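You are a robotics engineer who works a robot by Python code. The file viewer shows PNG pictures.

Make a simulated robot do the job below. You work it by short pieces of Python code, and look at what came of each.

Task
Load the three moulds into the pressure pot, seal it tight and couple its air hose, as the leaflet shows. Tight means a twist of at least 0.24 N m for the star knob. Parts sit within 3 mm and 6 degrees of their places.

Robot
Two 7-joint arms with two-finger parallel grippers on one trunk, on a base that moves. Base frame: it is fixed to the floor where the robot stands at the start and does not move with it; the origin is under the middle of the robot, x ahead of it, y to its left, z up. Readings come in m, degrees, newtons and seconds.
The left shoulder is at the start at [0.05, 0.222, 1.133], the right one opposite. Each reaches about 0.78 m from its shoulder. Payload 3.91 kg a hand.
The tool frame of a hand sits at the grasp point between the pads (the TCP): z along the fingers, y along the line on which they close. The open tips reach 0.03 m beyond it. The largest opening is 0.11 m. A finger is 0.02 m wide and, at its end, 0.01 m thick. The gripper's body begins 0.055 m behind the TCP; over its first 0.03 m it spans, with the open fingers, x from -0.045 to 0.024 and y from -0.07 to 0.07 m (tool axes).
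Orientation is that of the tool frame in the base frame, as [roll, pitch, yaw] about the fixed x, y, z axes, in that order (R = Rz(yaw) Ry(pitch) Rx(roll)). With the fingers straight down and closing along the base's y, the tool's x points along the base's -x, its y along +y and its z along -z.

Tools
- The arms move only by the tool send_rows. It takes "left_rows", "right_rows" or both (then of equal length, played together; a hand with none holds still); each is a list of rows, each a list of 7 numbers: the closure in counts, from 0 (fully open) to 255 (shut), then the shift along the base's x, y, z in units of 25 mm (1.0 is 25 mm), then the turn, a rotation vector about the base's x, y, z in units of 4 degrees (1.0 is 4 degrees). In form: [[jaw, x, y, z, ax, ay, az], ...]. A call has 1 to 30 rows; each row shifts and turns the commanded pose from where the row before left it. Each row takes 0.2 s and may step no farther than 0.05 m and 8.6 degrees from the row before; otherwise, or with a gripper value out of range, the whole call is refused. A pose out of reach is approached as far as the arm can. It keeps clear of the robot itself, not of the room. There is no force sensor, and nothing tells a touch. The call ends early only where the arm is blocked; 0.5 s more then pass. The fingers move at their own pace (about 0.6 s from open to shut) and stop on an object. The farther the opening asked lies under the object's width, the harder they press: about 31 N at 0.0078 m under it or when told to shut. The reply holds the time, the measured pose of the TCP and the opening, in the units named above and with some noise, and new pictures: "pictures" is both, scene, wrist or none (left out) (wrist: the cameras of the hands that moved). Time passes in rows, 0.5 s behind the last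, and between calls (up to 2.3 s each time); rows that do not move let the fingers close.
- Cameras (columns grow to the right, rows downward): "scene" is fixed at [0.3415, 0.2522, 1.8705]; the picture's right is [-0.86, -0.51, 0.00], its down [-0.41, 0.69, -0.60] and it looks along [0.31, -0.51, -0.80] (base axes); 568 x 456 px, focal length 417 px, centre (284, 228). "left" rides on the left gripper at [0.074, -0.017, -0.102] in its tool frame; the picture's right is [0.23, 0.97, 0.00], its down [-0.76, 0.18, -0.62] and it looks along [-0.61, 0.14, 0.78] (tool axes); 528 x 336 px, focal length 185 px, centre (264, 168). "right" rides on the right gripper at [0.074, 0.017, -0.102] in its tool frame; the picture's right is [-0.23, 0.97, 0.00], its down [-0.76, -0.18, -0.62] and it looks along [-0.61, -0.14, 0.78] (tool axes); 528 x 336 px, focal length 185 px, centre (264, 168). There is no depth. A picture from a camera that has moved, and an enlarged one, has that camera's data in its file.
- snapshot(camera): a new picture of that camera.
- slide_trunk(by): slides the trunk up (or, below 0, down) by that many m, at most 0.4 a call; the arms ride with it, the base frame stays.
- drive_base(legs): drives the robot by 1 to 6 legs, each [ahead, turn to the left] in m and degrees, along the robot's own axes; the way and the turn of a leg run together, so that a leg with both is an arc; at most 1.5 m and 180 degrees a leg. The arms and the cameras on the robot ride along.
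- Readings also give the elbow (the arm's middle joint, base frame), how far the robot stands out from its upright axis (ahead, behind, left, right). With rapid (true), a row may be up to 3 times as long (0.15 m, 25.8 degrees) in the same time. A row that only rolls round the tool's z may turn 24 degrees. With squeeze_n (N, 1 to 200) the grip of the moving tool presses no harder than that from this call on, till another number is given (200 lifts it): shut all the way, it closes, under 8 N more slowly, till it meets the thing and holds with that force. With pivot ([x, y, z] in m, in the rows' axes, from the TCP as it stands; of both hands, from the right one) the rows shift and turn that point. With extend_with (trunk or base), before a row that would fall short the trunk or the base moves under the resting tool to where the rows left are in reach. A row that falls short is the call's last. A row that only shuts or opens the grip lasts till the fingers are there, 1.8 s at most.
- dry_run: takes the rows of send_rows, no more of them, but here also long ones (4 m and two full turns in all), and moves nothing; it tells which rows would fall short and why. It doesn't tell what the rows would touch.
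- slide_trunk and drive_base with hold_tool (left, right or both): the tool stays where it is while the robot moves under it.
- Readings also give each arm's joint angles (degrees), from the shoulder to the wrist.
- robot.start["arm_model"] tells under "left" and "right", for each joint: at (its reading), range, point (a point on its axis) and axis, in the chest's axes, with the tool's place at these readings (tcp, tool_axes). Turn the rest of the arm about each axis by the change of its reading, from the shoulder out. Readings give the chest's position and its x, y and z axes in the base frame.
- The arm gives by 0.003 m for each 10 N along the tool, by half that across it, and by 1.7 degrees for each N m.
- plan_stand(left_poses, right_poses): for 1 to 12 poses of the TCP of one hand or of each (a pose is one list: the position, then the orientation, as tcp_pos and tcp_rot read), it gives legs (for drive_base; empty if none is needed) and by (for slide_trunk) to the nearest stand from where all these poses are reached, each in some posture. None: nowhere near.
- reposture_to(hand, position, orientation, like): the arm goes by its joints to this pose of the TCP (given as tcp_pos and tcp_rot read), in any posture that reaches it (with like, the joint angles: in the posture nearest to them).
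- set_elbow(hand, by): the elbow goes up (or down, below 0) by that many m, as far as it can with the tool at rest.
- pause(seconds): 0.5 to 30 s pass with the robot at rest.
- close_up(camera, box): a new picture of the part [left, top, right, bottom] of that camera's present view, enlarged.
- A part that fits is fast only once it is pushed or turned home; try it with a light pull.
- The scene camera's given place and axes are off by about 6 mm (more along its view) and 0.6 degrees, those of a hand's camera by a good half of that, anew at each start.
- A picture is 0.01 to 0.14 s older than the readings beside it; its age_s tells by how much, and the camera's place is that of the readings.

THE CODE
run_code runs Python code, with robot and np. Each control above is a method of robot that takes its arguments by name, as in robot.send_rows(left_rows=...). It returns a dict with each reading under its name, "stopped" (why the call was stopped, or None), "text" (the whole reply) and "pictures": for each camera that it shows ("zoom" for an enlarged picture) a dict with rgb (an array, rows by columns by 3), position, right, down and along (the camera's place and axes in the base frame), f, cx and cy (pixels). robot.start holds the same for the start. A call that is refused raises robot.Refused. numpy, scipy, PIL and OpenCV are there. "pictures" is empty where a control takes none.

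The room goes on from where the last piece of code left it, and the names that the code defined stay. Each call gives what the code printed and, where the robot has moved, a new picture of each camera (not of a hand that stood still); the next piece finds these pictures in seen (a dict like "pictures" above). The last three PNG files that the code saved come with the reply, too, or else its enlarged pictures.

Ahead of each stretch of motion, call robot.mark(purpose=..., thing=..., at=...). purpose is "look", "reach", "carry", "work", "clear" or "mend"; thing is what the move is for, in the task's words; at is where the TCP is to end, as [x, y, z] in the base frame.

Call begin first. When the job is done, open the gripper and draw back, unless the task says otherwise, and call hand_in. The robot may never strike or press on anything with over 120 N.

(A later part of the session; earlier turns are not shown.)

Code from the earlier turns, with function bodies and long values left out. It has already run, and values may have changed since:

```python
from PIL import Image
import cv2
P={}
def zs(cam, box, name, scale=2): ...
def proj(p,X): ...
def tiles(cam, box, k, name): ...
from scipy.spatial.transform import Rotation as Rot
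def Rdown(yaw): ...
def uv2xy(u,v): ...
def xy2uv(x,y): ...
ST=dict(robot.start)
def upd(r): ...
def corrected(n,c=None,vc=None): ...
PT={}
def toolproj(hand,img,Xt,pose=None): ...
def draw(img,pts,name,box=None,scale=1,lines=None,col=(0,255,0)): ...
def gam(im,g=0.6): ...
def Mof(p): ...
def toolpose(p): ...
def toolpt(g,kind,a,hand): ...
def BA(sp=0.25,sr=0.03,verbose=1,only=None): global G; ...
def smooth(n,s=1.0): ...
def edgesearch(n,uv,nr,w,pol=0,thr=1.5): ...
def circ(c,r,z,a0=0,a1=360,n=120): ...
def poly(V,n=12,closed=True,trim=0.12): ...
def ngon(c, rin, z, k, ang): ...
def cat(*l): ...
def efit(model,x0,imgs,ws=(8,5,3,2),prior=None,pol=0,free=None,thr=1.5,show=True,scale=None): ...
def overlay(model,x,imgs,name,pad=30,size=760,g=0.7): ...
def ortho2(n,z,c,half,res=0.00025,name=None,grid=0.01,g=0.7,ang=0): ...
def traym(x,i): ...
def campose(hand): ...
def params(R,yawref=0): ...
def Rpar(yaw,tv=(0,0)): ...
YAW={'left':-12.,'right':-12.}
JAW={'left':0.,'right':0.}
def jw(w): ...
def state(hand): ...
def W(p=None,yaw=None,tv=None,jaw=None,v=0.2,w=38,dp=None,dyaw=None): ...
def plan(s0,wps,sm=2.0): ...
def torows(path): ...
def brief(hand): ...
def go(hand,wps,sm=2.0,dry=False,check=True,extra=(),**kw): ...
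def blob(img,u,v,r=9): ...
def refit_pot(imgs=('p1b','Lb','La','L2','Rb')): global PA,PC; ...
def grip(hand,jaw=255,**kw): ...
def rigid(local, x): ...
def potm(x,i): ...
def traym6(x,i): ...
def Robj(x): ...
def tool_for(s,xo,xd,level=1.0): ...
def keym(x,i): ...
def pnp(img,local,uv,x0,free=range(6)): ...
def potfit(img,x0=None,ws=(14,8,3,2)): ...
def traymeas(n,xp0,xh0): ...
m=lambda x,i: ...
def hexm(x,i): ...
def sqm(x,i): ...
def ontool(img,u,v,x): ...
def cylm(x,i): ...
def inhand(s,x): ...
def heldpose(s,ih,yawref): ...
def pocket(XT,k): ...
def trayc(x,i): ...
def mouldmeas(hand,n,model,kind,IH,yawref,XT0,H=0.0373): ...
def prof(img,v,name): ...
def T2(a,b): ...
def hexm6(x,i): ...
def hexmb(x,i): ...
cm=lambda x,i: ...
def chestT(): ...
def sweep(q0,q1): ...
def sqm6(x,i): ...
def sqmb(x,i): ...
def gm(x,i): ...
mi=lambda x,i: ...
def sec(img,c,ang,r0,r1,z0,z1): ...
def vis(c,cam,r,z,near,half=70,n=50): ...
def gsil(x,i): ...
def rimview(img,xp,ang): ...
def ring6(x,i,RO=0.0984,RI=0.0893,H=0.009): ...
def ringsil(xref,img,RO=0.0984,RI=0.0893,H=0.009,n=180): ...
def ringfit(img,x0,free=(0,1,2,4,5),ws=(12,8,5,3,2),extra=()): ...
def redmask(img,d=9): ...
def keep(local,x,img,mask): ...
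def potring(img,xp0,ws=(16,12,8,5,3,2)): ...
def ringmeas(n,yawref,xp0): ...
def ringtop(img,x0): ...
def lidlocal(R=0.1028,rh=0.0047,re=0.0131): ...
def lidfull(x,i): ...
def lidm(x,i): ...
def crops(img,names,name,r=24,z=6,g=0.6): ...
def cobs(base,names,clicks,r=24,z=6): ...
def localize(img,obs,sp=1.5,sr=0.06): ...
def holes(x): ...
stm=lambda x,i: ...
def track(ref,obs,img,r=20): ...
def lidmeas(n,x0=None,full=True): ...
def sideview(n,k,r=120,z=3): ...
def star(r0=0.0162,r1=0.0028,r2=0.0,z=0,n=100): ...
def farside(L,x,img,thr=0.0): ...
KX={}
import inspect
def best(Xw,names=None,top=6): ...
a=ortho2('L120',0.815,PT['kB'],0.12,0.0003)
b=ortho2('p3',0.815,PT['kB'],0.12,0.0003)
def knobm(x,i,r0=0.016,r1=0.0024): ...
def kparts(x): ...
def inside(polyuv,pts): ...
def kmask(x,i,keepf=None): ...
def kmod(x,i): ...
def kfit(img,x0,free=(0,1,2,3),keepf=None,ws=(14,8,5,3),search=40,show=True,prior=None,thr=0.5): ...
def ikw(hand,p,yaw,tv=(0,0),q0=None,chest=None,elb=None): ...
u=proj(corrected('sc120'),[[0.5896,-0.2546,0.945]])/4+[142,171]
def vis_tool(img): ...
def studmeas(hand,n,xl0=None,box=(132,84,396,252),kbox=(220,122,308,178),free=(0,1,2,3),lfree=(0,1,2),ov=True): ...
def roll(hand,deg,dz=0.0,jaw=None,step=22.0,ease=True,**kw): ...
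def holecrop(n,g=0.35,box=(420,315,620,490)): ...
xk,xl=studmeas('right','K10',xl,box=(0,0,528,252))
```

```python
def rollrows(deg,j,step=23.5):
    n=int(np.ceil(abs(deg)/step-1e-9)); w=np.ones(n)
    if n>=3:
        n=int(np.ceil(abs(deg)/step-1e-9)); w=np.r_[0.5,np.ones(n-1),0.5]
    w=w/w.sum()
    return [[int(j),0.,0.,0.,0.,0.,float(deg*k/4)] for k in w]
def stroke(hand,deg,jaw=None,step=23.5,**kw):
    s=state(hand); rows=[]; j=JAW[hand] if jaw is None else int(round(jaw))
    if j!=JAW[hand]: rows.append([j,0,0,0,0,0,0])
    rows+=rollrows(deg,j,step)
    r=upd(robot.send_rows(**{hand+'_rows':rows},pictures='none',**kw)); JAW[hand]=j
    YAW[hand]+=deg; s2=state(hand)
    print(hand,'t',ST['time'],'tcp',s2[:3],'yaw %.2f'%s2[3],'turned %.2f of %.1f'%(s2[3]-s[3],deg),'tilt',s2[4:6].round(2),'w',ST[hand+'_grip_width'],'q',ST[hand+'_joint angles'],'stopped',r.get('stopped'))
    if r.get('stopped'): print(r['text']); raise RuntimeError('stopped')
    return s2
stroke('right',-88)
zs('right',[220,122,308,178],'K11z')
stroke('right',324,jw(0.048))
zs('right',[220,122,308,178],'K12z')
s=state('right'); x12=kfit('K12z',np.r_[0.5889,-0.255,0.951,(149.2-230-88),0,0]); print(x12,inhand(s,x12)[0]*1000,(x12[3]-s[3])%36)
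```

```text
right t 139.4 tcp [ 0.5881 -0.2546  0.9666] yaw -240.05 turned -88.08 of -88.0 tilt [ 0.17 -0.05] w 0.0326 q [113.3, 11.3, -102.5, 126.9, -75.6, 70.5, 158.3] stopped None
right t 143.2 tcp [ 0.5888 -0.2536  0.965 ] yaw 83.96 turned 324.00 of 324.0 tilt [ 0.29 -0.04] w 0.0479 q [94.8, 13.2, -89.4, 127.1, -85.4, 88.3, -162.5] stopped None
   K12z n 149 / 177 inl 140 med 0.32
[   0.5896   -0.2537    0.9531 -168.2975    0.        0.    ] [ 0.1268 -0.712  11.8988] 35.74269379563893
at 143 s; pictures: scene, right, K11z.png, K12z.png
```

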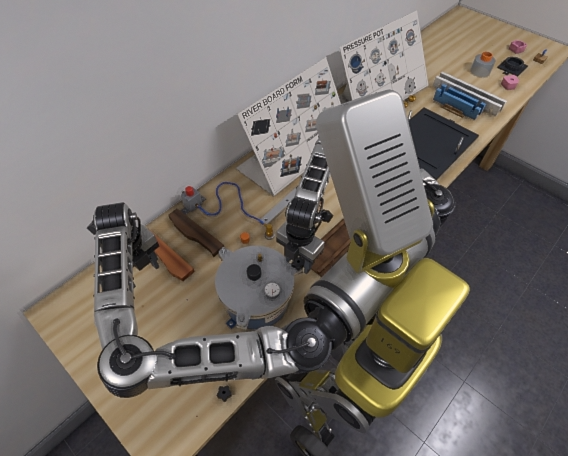

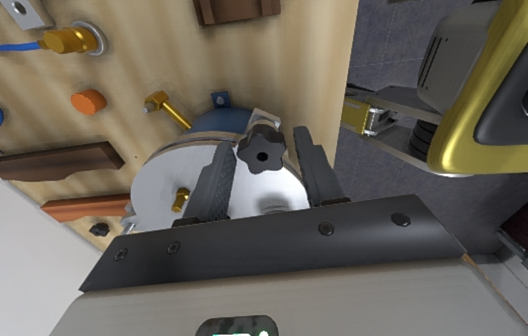

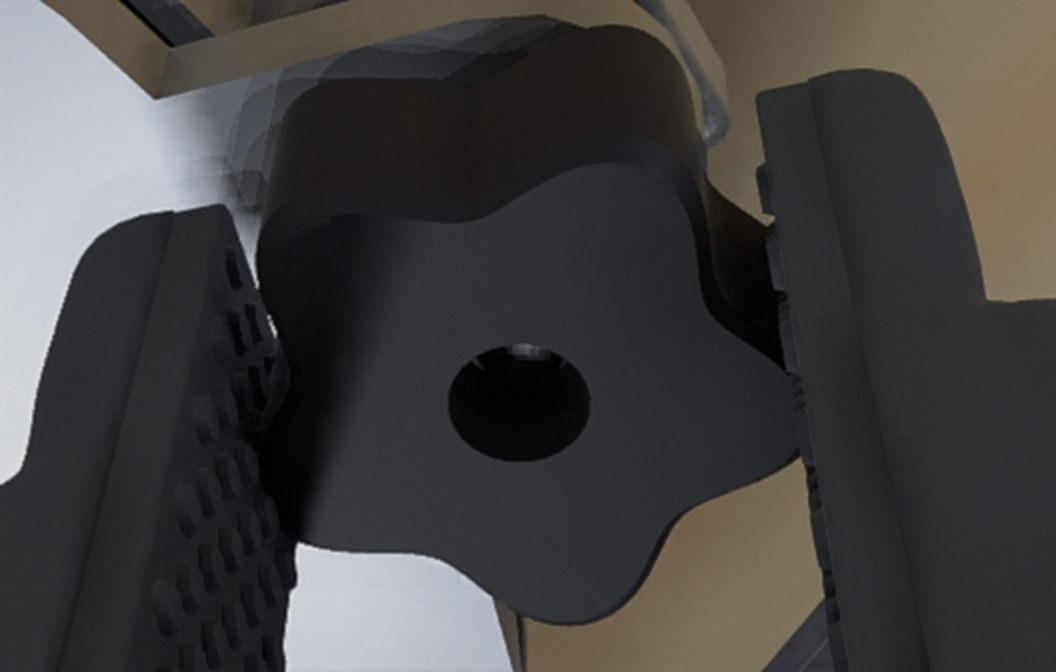

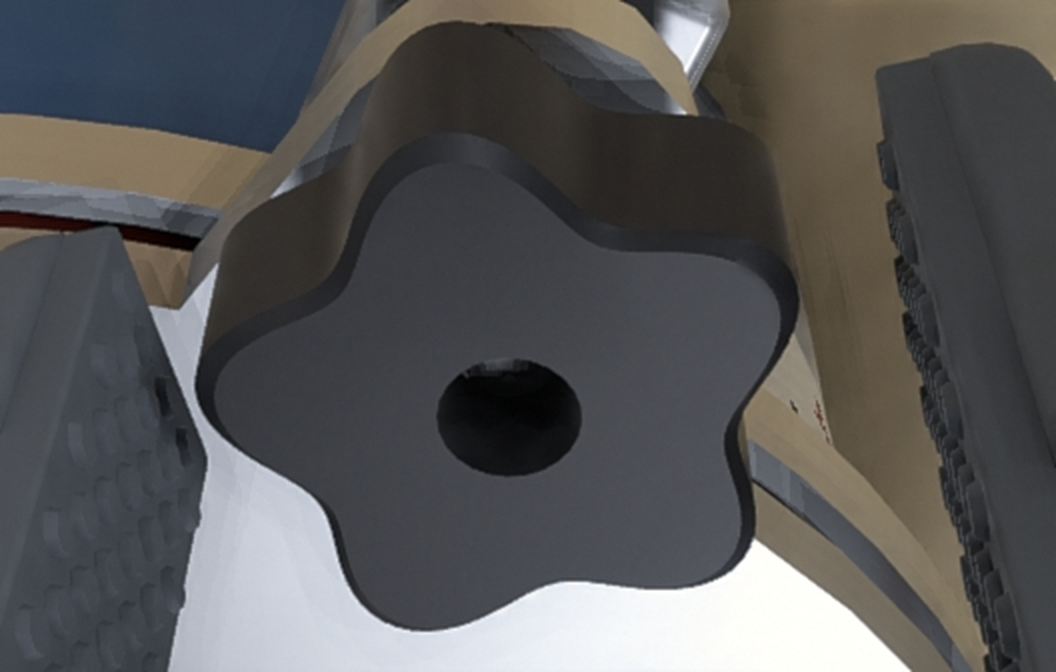

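```python
def cyc_meas(hand,n,yawk,xl):
    zs(hand,list(KBOX[hand]),n+'z'); tiles(hand,list(WBOX[hand]),4,n+'w')
    s=state(hand); xk=kfit(n+'z',np.r_[s[0],s[1],s[2]-0.013,yawk,0,0]); ih=inhand(s,xk)
    x0=xl.copy(); xl=efit(lidm,x0,[n+'w'],ws=(12,8,5,3,2),free=[0,1,2],thr=1.0)
    H=holes(xl); j=np.argmin(np.linalg.norm(H[:,:2]-xk[:2],axis=1))
    print('knob',xk.round(4),'inhand',(ih[0]*1000).round(2),'yaw-expected %.2f'%(xk[3]-yawk),'| top over lid mm %.2f'%((xk[2]-xl[2])*1000),'hole-knob',((H[j]-xk[:3])[:2]*1000).round(2))
    return xk,xl
KBOX={'right':(220,122,308,178),'left':(220,122,308,178)}; WBOX={'right':(132,84,396,252),'left':(132,84,396,252)}
xk,xl=cyc_meas('right','K12',x12[3],xl)
stroke('right',-324,255,squeeze_n=14)
zs('right',[220,122,308,178],'K13z')
s=state('right'); x13=kfit('K13z',np.r_[s[0],s[1],s[2]-0.012,xk[3]-324,0,0]); print(x13,inhand(s,x13)[0]*1000,(x13[3]-s[3])%36)
```

```text
K12z n 153 / 177 inl 144 med 0.32
   K12w n 63 / 282 inl 49 med 0.47
knob [   0.5896   -0.2537    0.9531 -168.3012    0.        0.    ] inhand [ 0.12 -0.71 11.91] yaw-expected -0.00 | top over lid mm 34.05 hole-knob [-0.22  0.12]
right t 148.1 tcp [ 0.5889 -0.2552  0.965 ] yaw -240.41 turned -324.37 of -324.0 tilt [0.4  0.11] w 0.0331 q [112.0, 11.5, -102.4, 127.0, -76.7, 70.9, 159.0] stopped None
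   K13z n 131 / 177 inl 121 med 0.32
[   0.5891   -0.255     0.9531 -492.3378    0.        0.    ] [ 0.0097 -0.2182 11.8511] 0.06791027482717027
at 148 s; pictures: scene, right, K12z.png, K13z.png
```

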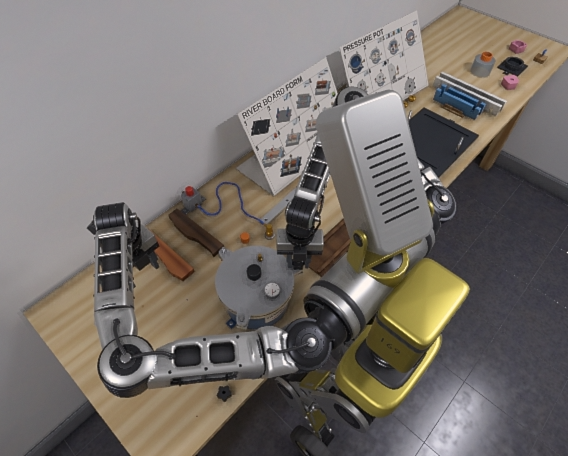

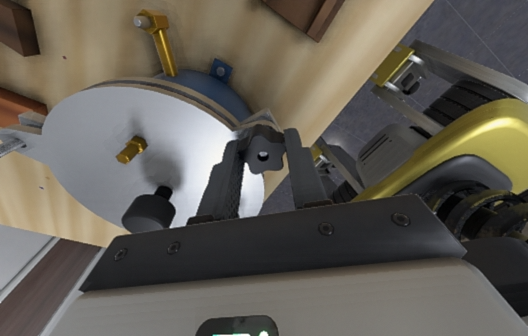

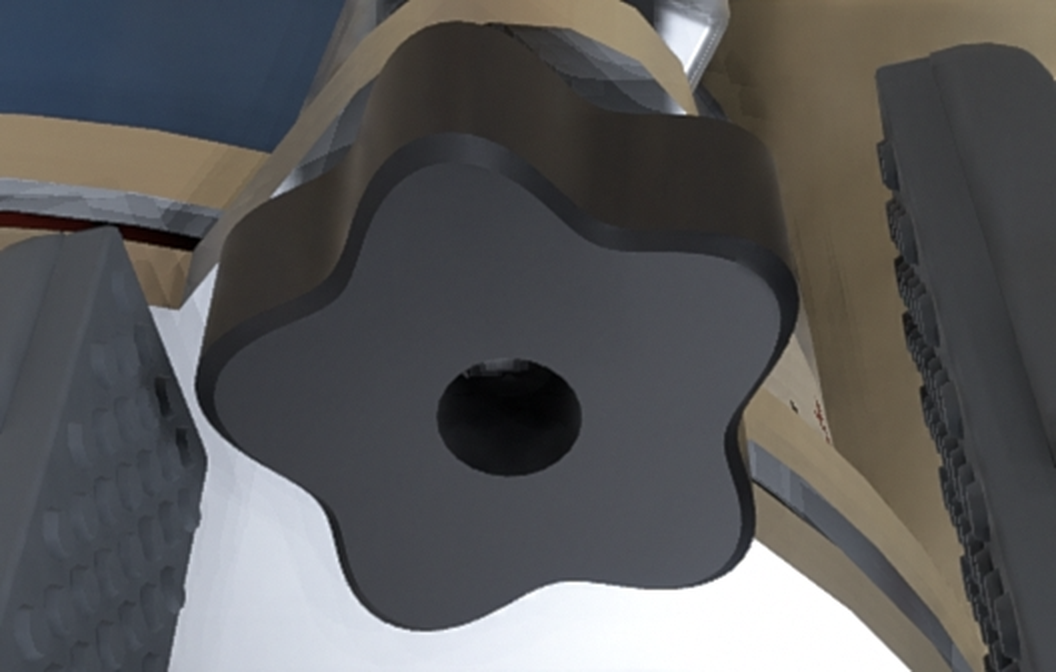

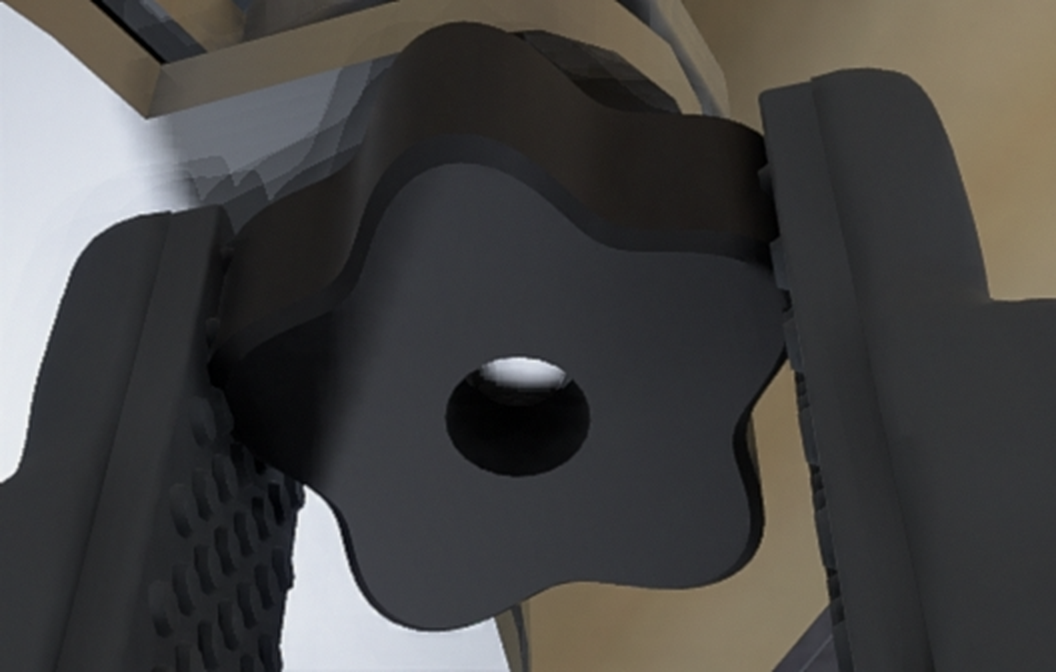

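```python
def holeview(n,xk,ds=(0.003,0.005,0.007,0.009),r=0.003,z=5):
    c=corrected(n); u0=proj(c,xk[:3]); b=[int(u0[0]-90),int(u0[1]-80),int(u0[0]+90),int(u0[1]+80)]
    a=P[n]['rgb'][b[1]:b[3],b[0]:b[2]].astype(np.float32); a=(np.clip(a/90,0,1)**0.55*255).astype(np.uint8)
    a=cv2.resize(a,None,fx=z,fy=z,interpolation=cv2.INTER_CUBIC)
    dirn=(xk[:2]-c['position'][:2]); a0=np.degrees(np.arctan2(dirn[1],dirn[0]))
    for d in ds:
        uv=(proj(c,circ(xk[:2],r,xk[2]-d,a0-70,a0+70,15)[0])-b[:2])*z
        for p_ in uv: cv2.circle(a,(int(p_[0]),int(p_[1])),1,(0,255,0),-1)
        cv2.putText(a,'%g'%(d*1000),(int(uv[7,0])+4,int(uv[7,1])-3),0,0.5,(255,255,0),1)
    return a
x9=kfit('K9z',np.r_[0.5889,-0.2551,0.9532,29.63,0,0],show=False); x10=kfit('K10z',np.r_[0.5887,-0.255,0.9516,-80.24,0,0],show=False)
Image.fromarray(np.hstack([holeview('K10z',x10),holeview('K13z',x13)])).save('a.png')
zs('scene',[u[0,0]-47,u[0,1]-45,u[0,0]+47,u[0,1]+31],'K13c')
```

```text
at 148 s; pictures: a.png, K13c.png
```

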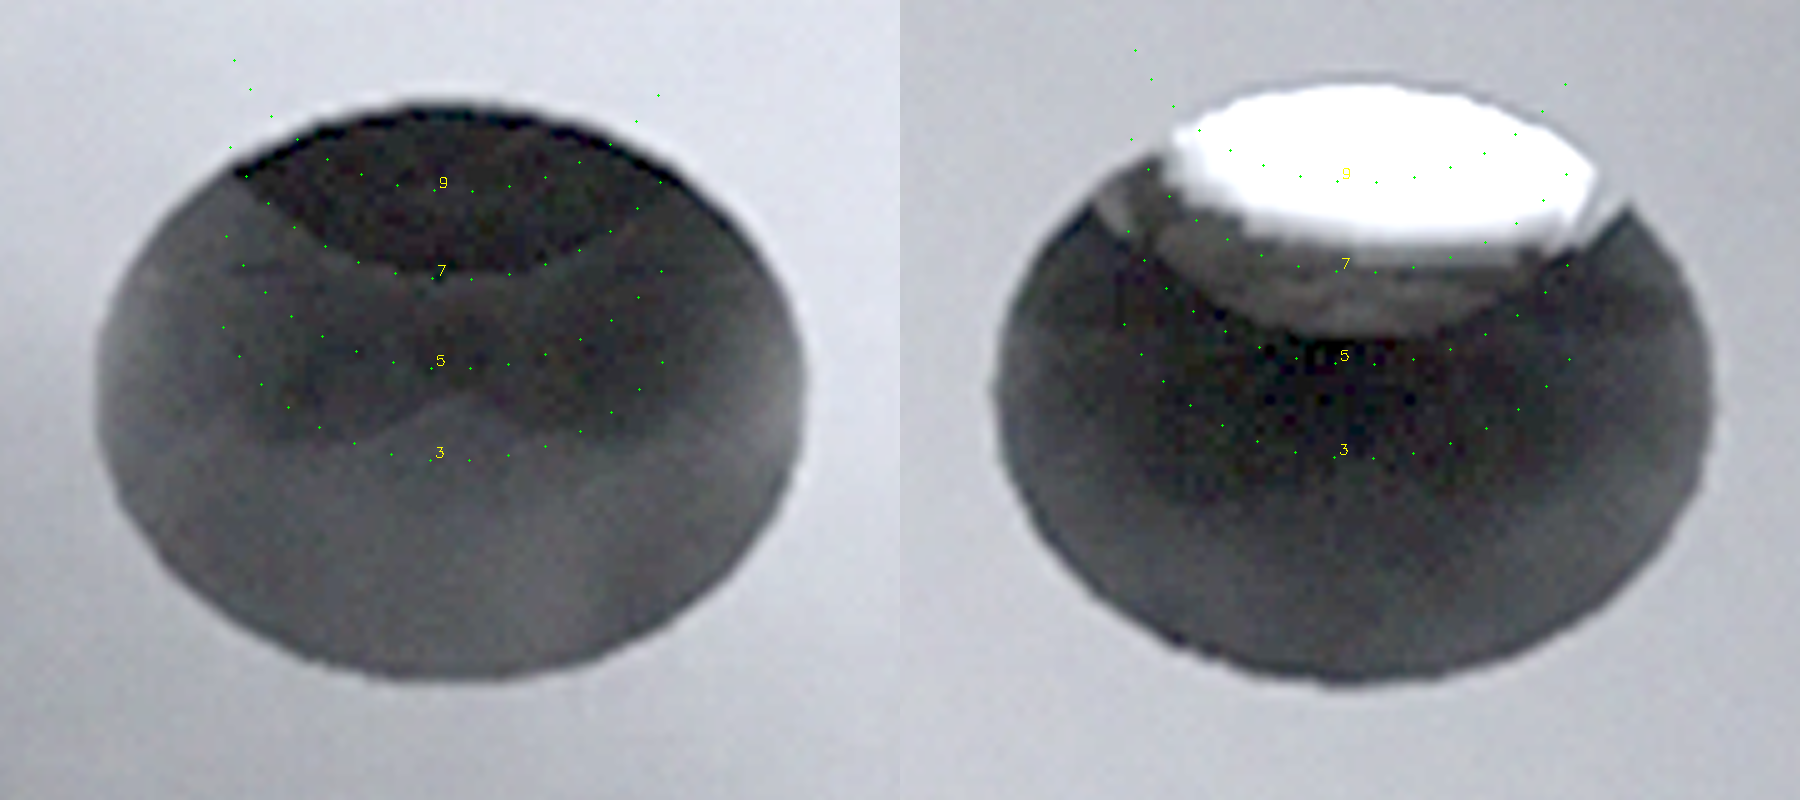

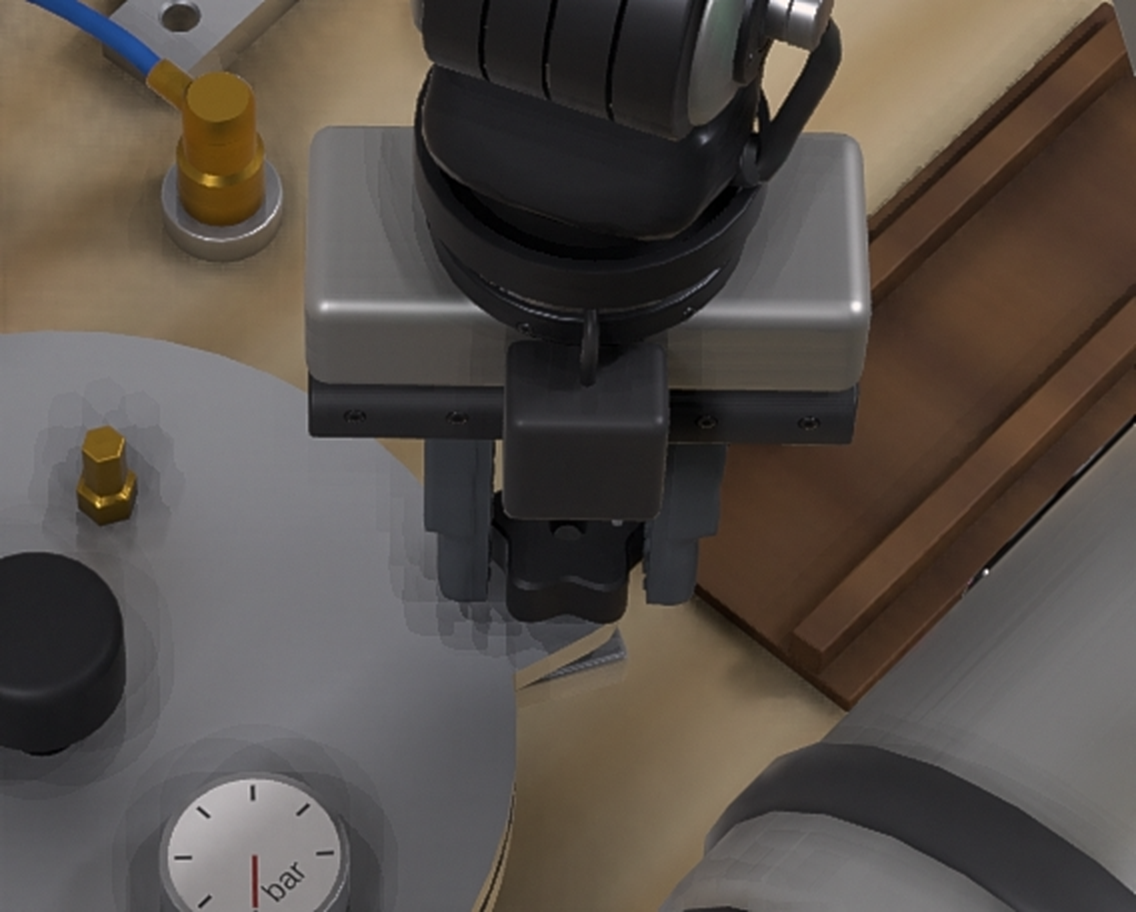

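```python
def cycle(hand,n,xk,back=324,fwd=324,sq=14,op=0.048):
    stroke(hand,back,jw(op),squeeze_n=200)
    stroke(hand,-fwd,255,squeeze_n=sq)
    zs(hand,list(KBOX[hand]),n)
    s=state(hand); x=kfit(n,np.r_[s[0],s[1],s[2]-0.013,xk[3]-fwd,0,0]); print('knob',x.round(4),'inhand',(inhand(s,x)[0]*1000).round(2),'lag %.1f'%(x[3]-(xk[3]-fwd)))
    Image.fromarray(holeview(n,x,ds=(0.002,0.003,0.004,0.005,0.006,0.007))).save('a.png')
    return x
x14=cycle('right','K14z',x13)
```

```text
right t 152.8 tcp [ 0.5889 -0.2549  0.9647] yaw 83.78 turned 324.19 of 324.0 tilt [-0.03 -0.21] w 0.0482 q [95.3, 13.0, -89.5, 126.9, -85.0, 88.2, -162.2] stopped None
right t 157.6 tcp [ 0.5894 -0.2542  0.963 ] yaw -240.52 turned -324.31 of -324.0 tilt [ 0.17 -0.1 ] w 0.0332 q [111.5, 11.4, -102.0, 127.0, -77.1, 71.5, 159.4] stopped None
   K14z n 132 / 169 inl 119 med 0.28
knob [   0.5897   -0.2542    0.9506 -816.5883    0.        0.    ] inhand [ 0.25 -0.24 12.37] lag -0.3
at 158 s; pictures: scene, K14z.png, a.png
```

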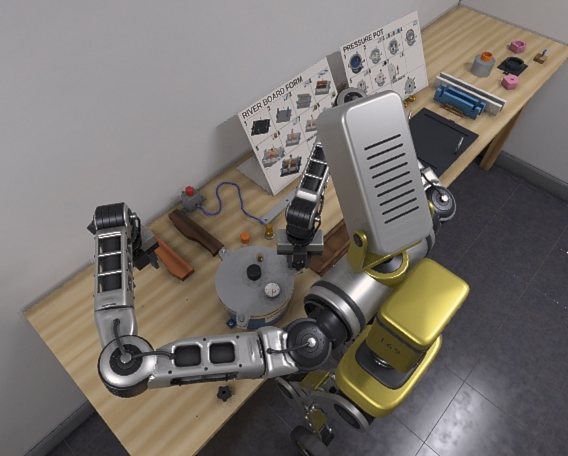

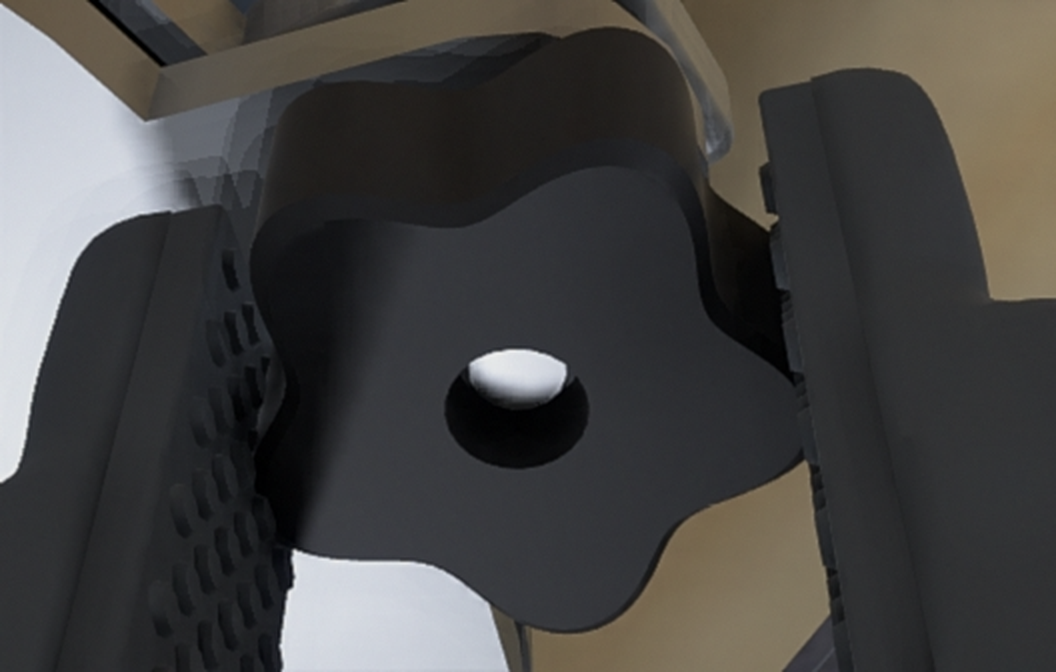

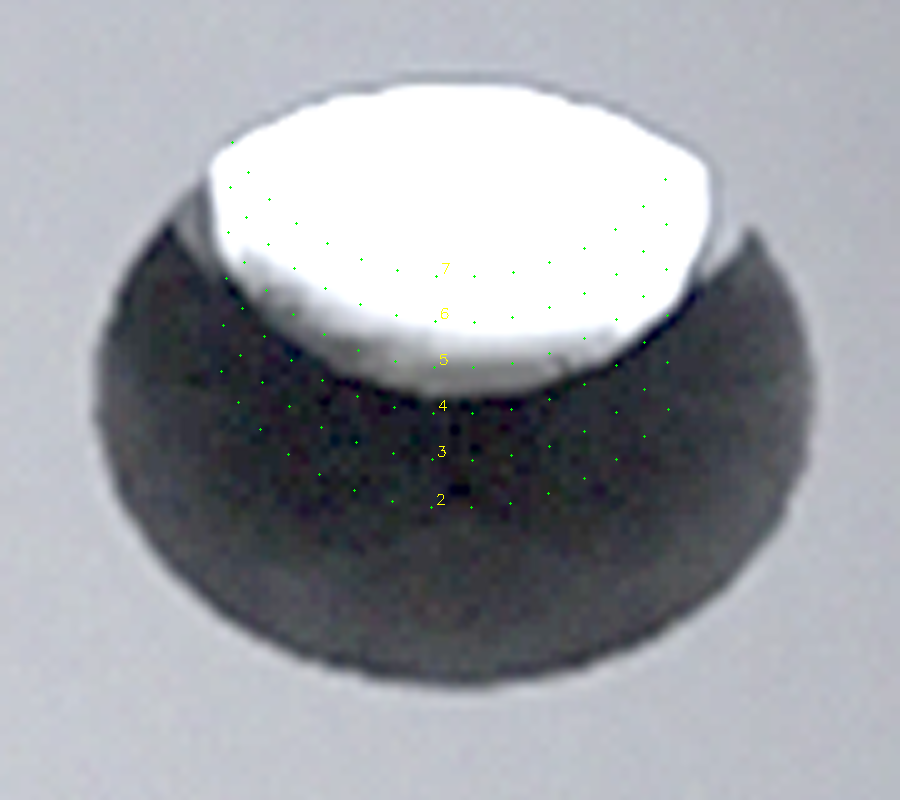

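```python
tiles('scene',[208,228,312,335],6,'SL0')
def part(hand,n,xk,deg,jaw=None,**kw):
    s0=state(hand)
    stroke(hand,deg,jaw,**kw)
    zs(hand,list(KBOX[hand]),n)
    s=state(hand); x=kfit(n,np.r_[s[0],s[1],s[2]-0.013,xk[3]+deg,0,0]); print('knob',x.round(4),'inhand',(inhand(s,x)[0]*1000).round(2),'lag %.1f'%(x[3]-(xk[3]+deg)),'rel %.1f'%((x[3]-s[3]+18)%36-18))
    Image.fromarray(holeview(n,x,ds=(0.001,0.002,0.003,0.004,0.005,0.006))).save('a.png')
    return x
stroke('right',324,jw(0.048),squeeze_n=200)
x15=part('right','K15z',x14,-180,255,squeeze_n=10)
```

```text
off 1 0 567.8 0.1 2500.8
off 1 1 567.8 456.1 2500.8
right t 162.3 tcp [ 0.5878 -0.2539  0.9645] yaw 83.67 turned 324.19 of 324.0 tilt [0.16 0.06] w 0.0483 q [94.3, 13.1, -88.8, 127.0, -85.4, 89.0, -162.0] stopped None
right t 165.8 tcp [ 0.5899 -0.2546  0.9646] yaw -96.62 turned -180.28 of -180.0 tilt [-0.18  0.05] w 0.0336 q [101.7, 12.8, -94.2, 126.7, -81.6, 82.1, 17.2] stopped None
   K15z n 135 / 177 inl 116 med 0.27
knob [   0.5897   -0.2547    0.9506 -996.5273    0.        0.    ] inhand [-0.11 -0.21 14.08] lag 0.1 rel 0.1
at 166 s; pictures: scene, right, K15z.png, a.png
```

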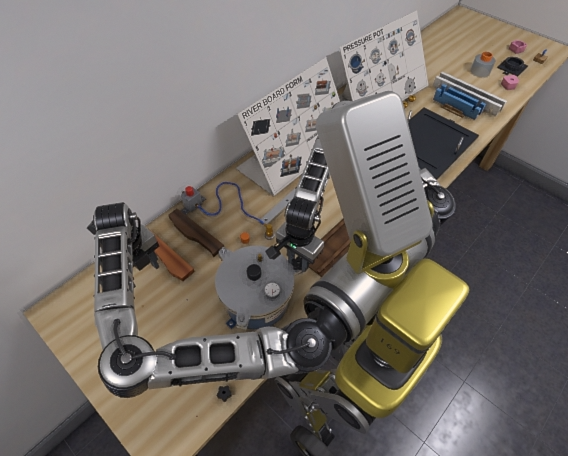

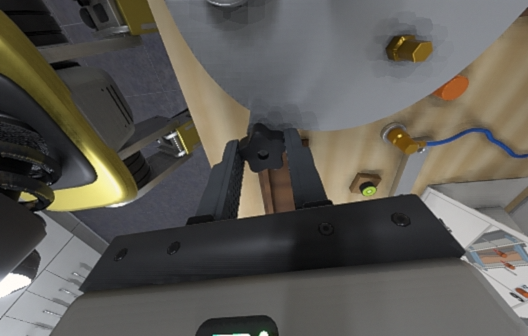

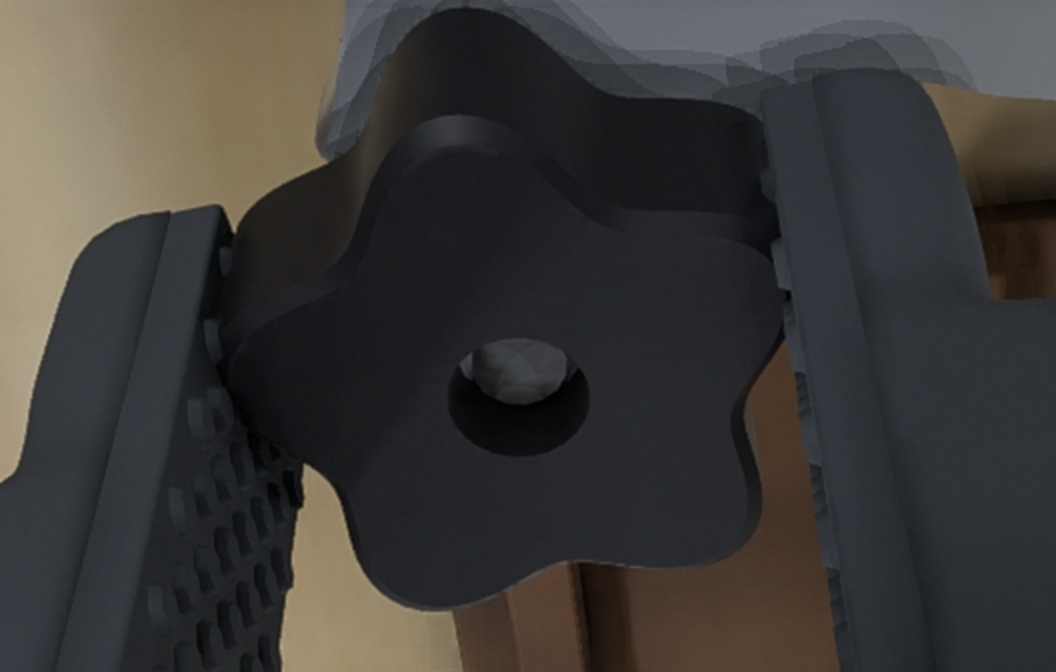

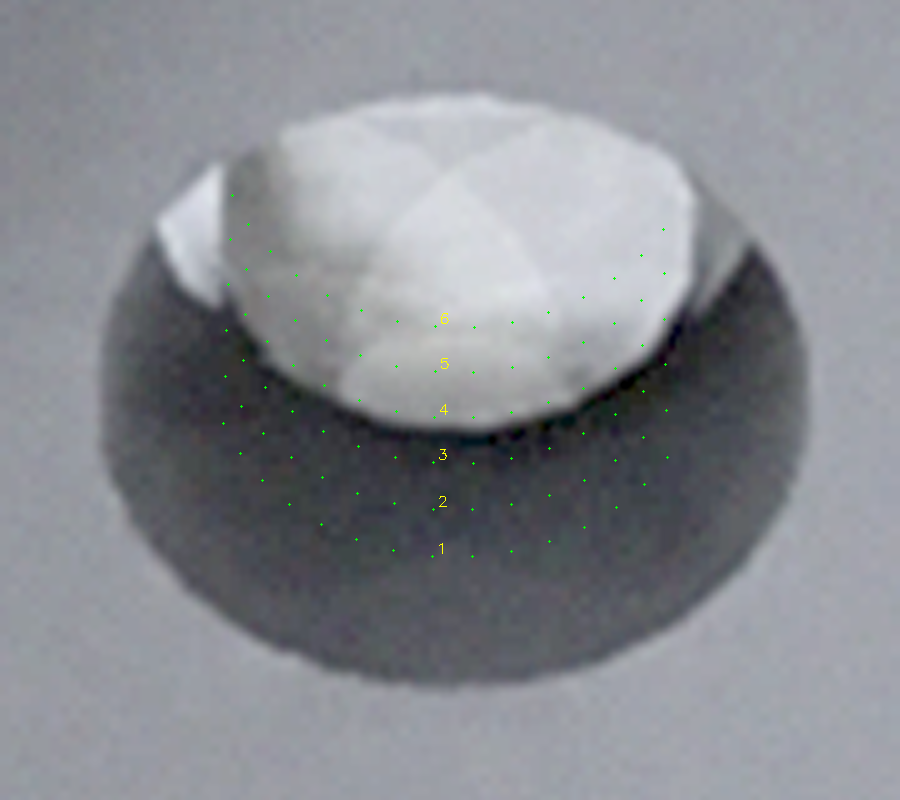

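```python
x16=part('right','K16z',x15,-144)
```

```text
right t 168.2 tcp [ 0.5892 -0.2548  0.9641] yaw -240.46 turned -143.84 of -144.0 tilt [0.09 0.06] w 0.0336 q [110.3, 11.7, -101.2, 127.0, -77.8, 72.6, 159.5] stopped None
   K16z n 137 / 177 inl 126 med 0.31
knob [    0.5893    -0.2545     0.95   -1140.4086     0.         0.    ] inhand [-0.09 -0.21 14.11] lag 0.1 rel 0.1
at 168 s; pictures: scene, right, K16z.png, a.png
```

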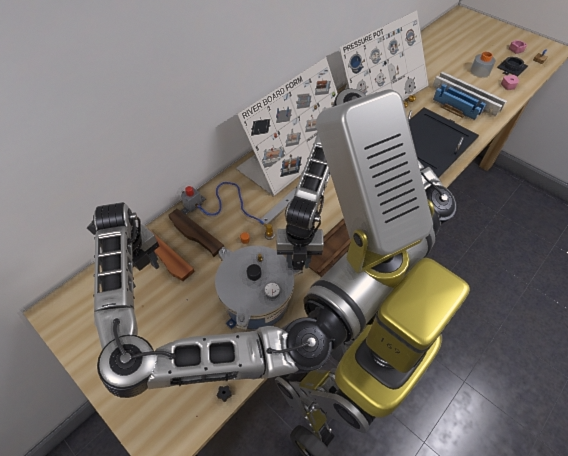

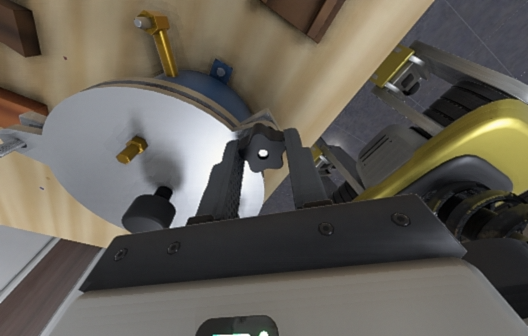

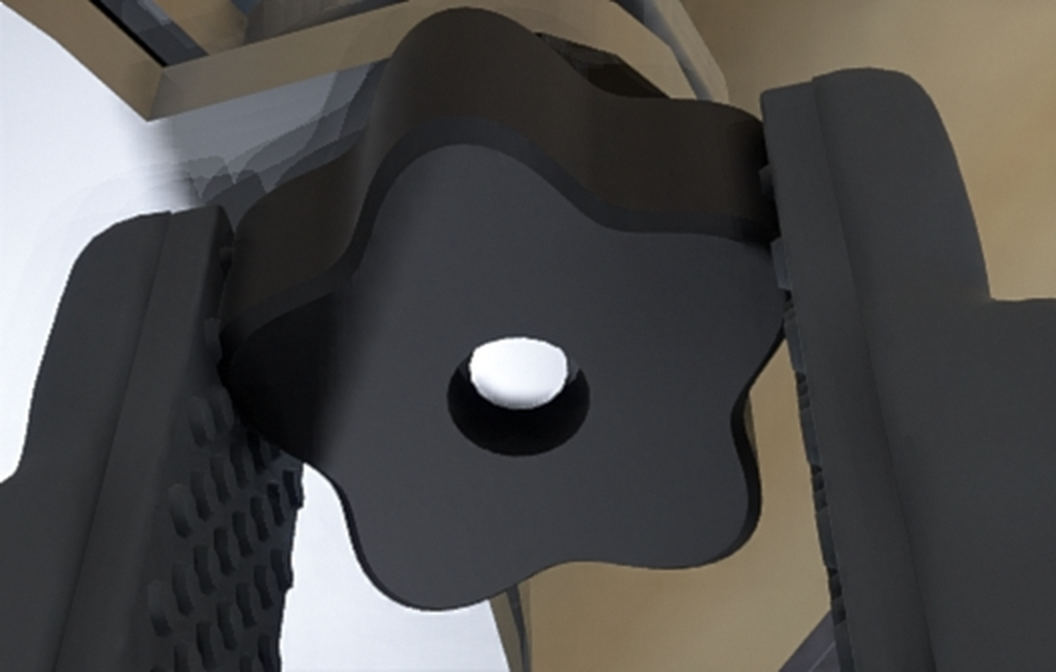

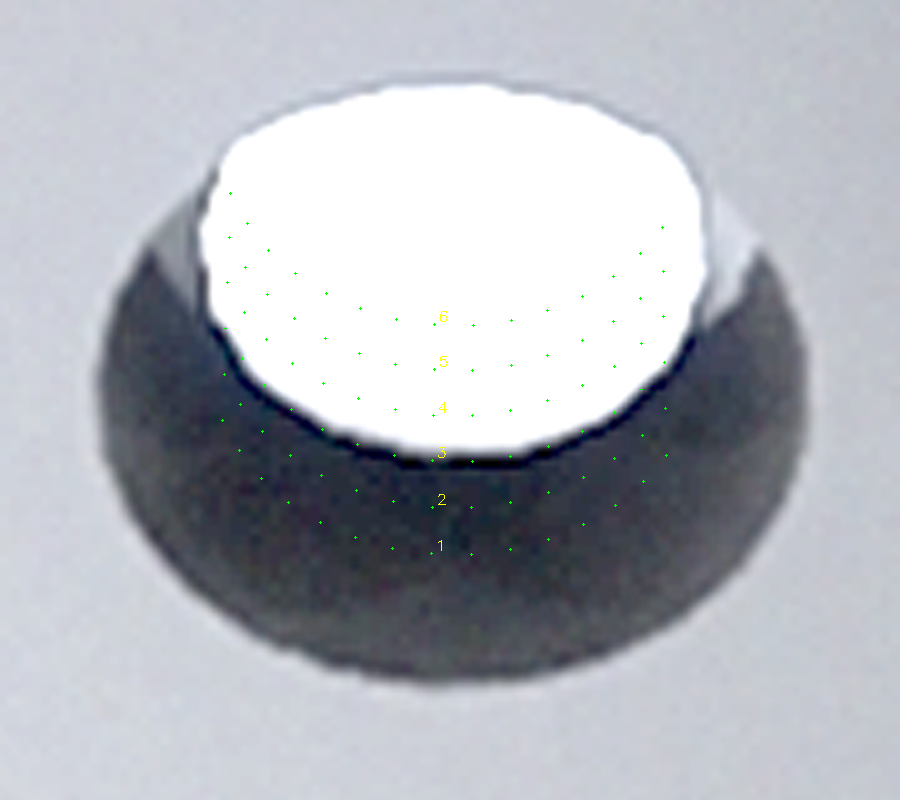

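```python
KN={'sR':x16.copy()}; TURN={'sR':1290}
robot.mark(purpose='clear',thing='star knob',at=[0.589,-0.2545,1.004])
j=int(round(jw(0.048)))
rows=[[j,0,0,0,0,0,0],[j,0,0,0.4,0,0,1.0],[j,0,0,0.7,0,0,2.0],[j,0,0,0.5,0,0,2.0]]+[[j,0,0,0,0,0,(324-20)/4*k] for k in np.r_[np.ones(13),0.5]/13.5]
rows=[[r[0]]+[float(v) for v in r[1:]] for r in rows]
r=upd(robot.send_rows(right_rows=rows,pictures='none',squeeze_n=200)); JAW['right']=j; YAW['right']+=324
brief('right'); brief('left')
zs('right',[220,100,308,156],'K17z')
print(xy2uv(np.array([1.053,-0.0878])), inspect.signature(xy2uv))
a=ortho2('p6',0.81,PT['kC'],0.15,0.0004); b=ortho2('Lu',0.81,PT['kC'],0.15,0.0004)
Image.fromarray(np.hstack([a,b])).save('a.png')
```

```text
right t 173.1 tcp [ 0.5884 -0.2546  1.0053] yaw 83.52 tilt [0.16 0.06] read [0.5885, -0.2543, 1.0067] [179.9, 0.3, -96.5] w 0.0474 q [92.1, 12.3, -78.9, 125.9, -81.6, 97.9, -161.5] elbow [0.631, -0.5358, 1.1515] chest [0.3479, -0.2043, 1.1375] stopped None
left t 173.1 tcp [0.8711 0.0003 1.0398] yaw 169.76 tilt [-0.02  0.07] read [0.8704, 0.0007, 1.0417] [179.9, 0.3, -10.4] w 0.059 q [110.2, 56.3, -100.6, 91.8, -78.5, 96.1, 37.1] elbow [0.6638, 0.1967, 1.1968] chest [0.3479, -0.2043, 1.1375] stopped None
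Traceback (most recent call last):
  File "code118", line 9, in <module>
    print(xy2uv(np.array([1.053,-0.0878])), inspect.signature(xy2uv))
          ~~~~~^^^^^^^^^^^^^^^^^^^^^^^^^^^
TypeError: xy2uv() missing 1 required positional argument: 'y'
at 173 s; pictures: scene, right, K17z.png
```

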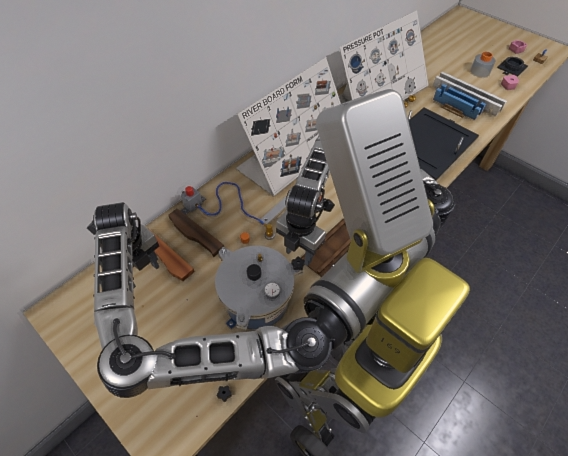

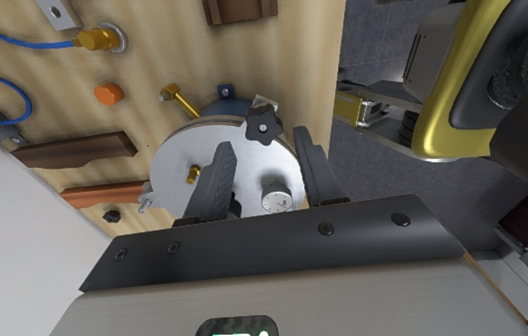

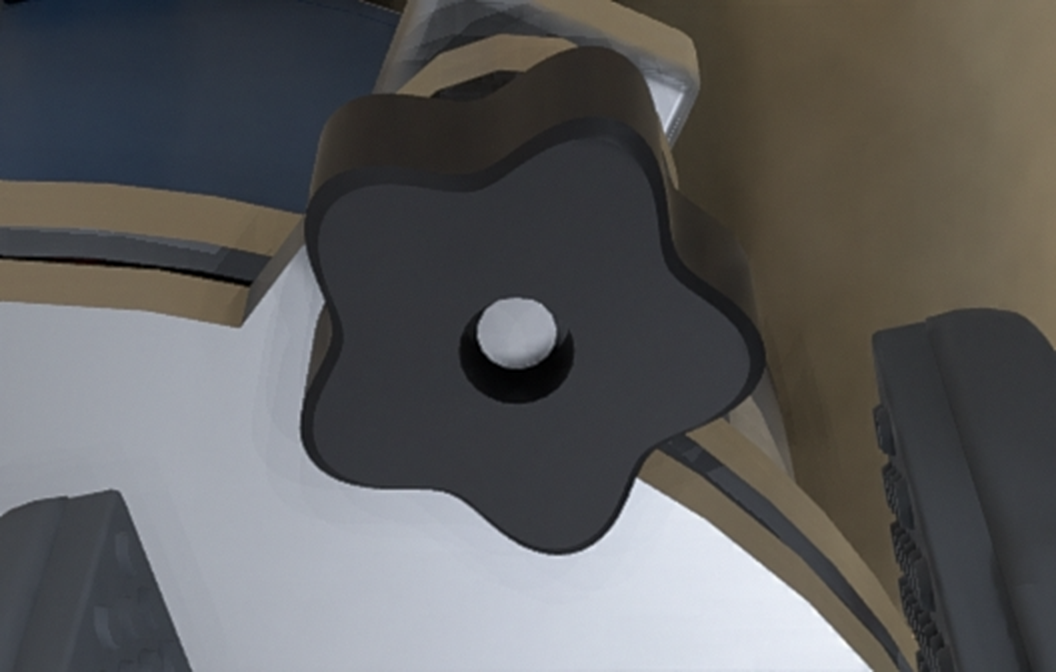

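```python
a=ortho2('p6',0.81,PT['kC'],0.15,0.0004); b=ortho2('Lu',0.81,PT['kC'],0.15,0.0004)
Image.fromarray(np.hstack([a,b])).save('a.png')
kC=KX['kC'][:3].copy(); print(xy2uv(*kC[:2]))
def tiltpose(k,yaw,t,d=0.0145,back=0.0):
    # tool tilted by t about its closing axis (fingers pointing away from the robot); grasp point on the pads is d beyond the TCP at the star's mid-height
    R=Rdown(yaw); ycl=R[:,1]; out=-R[:,0] if False else R[:,0]
    Rt=Rot.from_rotvec(np.cross([0,0,-1.],out)*np.radians(t)).as_matrix()@R
    y,tv=params(Rt,yaw)
    mid=np.array([k[0],k[1],k[2]-0.008])
    return mid-Rt[:,2]*(d+back),y,tv,Rt
for yaw in (174.2,):
  for t in (0,8,12,15,18,22):
    p,y,tv,Rt=tiltpose(kC,yaw,t,0.020)
    wrist=p-0.19*Rt[:,2]; cp=np.array(ST['chest position']); sh=np.r_[uv2xy(0.433,0.096),1.1375]
    cam=p+Rt@np.array([0.1,-0.017,-0.11])
    print(t,p.round(4),round(y,1),tv.round(1),'dist',np.linalg.norm(wrist-sh).round(3),'cam u',np.round(xy2uv(*cam[:2]),3),'tip z',(p+Rt@np.array([-0.0095,0,0.0283]))[2].round(4),ikw('left',p,y,tv))
```

```text
[1.0484 0.133 ]
0 [ 1.0531 -0.0879  0.8353] 174.2 [0. 0.] dist 0.627 cam u [1.146 0.161] tip z 0.807 (array([ 79.8,   7.6, -99.9,   7.8, -80.7,  72.1,   6.7]), np.float64(18.3), np.float64(6.4), array([ 0.734, -0.041,  1.082]))
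8 [ 1.0503 -0.0876  0.8351] 174.2 [-0.8 -8. ] dist 0.598 cam u [1.127 0.159] tip z 0.8058 (array([  79.5,    7.4, -101.7,    7.8,  -79.6,   68.2,    7. ]), np.float64(5.2), np.float64(1.8), array([ 0.733, -0.041,  1.08 ]))
12 [ 1.049  -0.0875  0.8349] 174.2 [ -1.2 -11.9] dist 0.585 cam u [1.117 0.158] tip z 0.8052 (array([  80.4,   12.8, -102.1,   19.2,  -82.5,   64.8,   13.6]), np.float64(0.0), np.float64(0.0), array([ 0.737, -0.013,  1.084]))
15 [ 1.048  -0.0874  0.8346] 174.2 [ -1.5 -14.9] dist 0.575 cam u [1.109 0.157] tip z 0.8048 (array([  81.5,   18.8, -103.3,   31.8,  -86.1,   60.7,   21.3]), np.float64(0.0), np.float64(0.0), array([0.738, 0.017, 1.091]))
18 [ 1.047  -0.0873  0.8343] 174.2 [ -1.8 -17.9] dist 0.565 cam u [1.101 0.156] tip z 0.8045 (array([  82.2,   22.4, -104.3,   39.6,  -89.6,   57.1,   26.9]), np.float64(0.0), np.float64(0.0), array([0.737, 0.036, 1.094]))
22 [ 1.0456 -0.0871  0.8338] 174.2 [ -2.2 -21.9] dist 0.553 cam u [1.09  0.155] tip z 0.804 (array([  82.7,   25.9, -105.4,   47.4,  -94.7,   52.8,   33.5]), np.float64(0.0), np.float64(0.0), array([0.735, 0.055, 1.097]))
at 173 s; pictures: a.png
```

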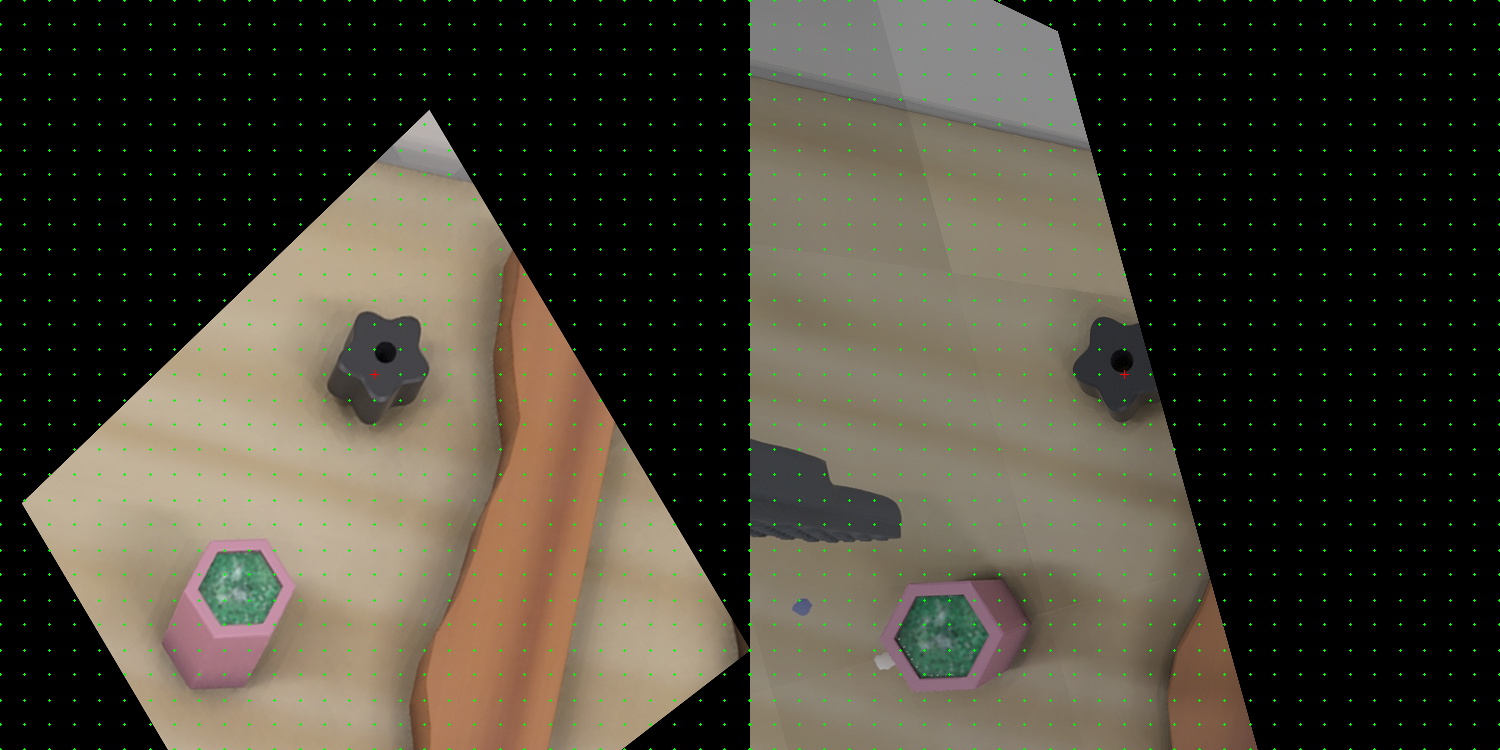

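```python
p,y,tv,Rt=tiltpose(kC,174.2,16,0.0205)
robot.mark(purpose='reach',thing='star knob',at=[float(v) for v in p])
ph=p-0.032*Rt[:,2]
wps=[W([0.965,-0.055,0.965],173,tv*0.85,jw(0.052)),W(p-0.065*Rt[:,2],y,tv,jw(0.048),v=0.17),W(ph,y,tv,jw(0.048),v=0.1)]
go('left',wps)
zs('left',[220,100,308,156],'C1z')
xc=kfit('C1z',KX['kC'],search=60); s=state('left'); print(xc,inhand(s,xc)[0]*1000)
overlay(kmod,xc,['C1z'],'a',g=0.5,pad=120)
```

```text
left t 175.6 tcp [ 1.0388 -0.0852  0.8671] yaw 174.35 tilt [ -1.76 -15.62] read [1.0369, -0.085, 0.8675] [179.9, -15.7, -5.7] w 0.0479 q [85.0, 25.7, -100.7, 45.6, -91.7, 63.7, 28.7] elbow [0.7379, 0.0523, 1.1107] chest [0.3478, -0.2043, 1.1375] stopped None
  rows 10 err mm [0.06 1.26 1.32] deg [ 0.15 -0.14  0.3 ]
   C1z n 157 / 182 inl 151 med 0.32
[ 1.0537 -0.0874  0.8243 29.5623  0.      0.    ] [ 2.9257  0.5827 45.2411]
at 176 s; pictures: scene, left, C1z.png, a.png
```

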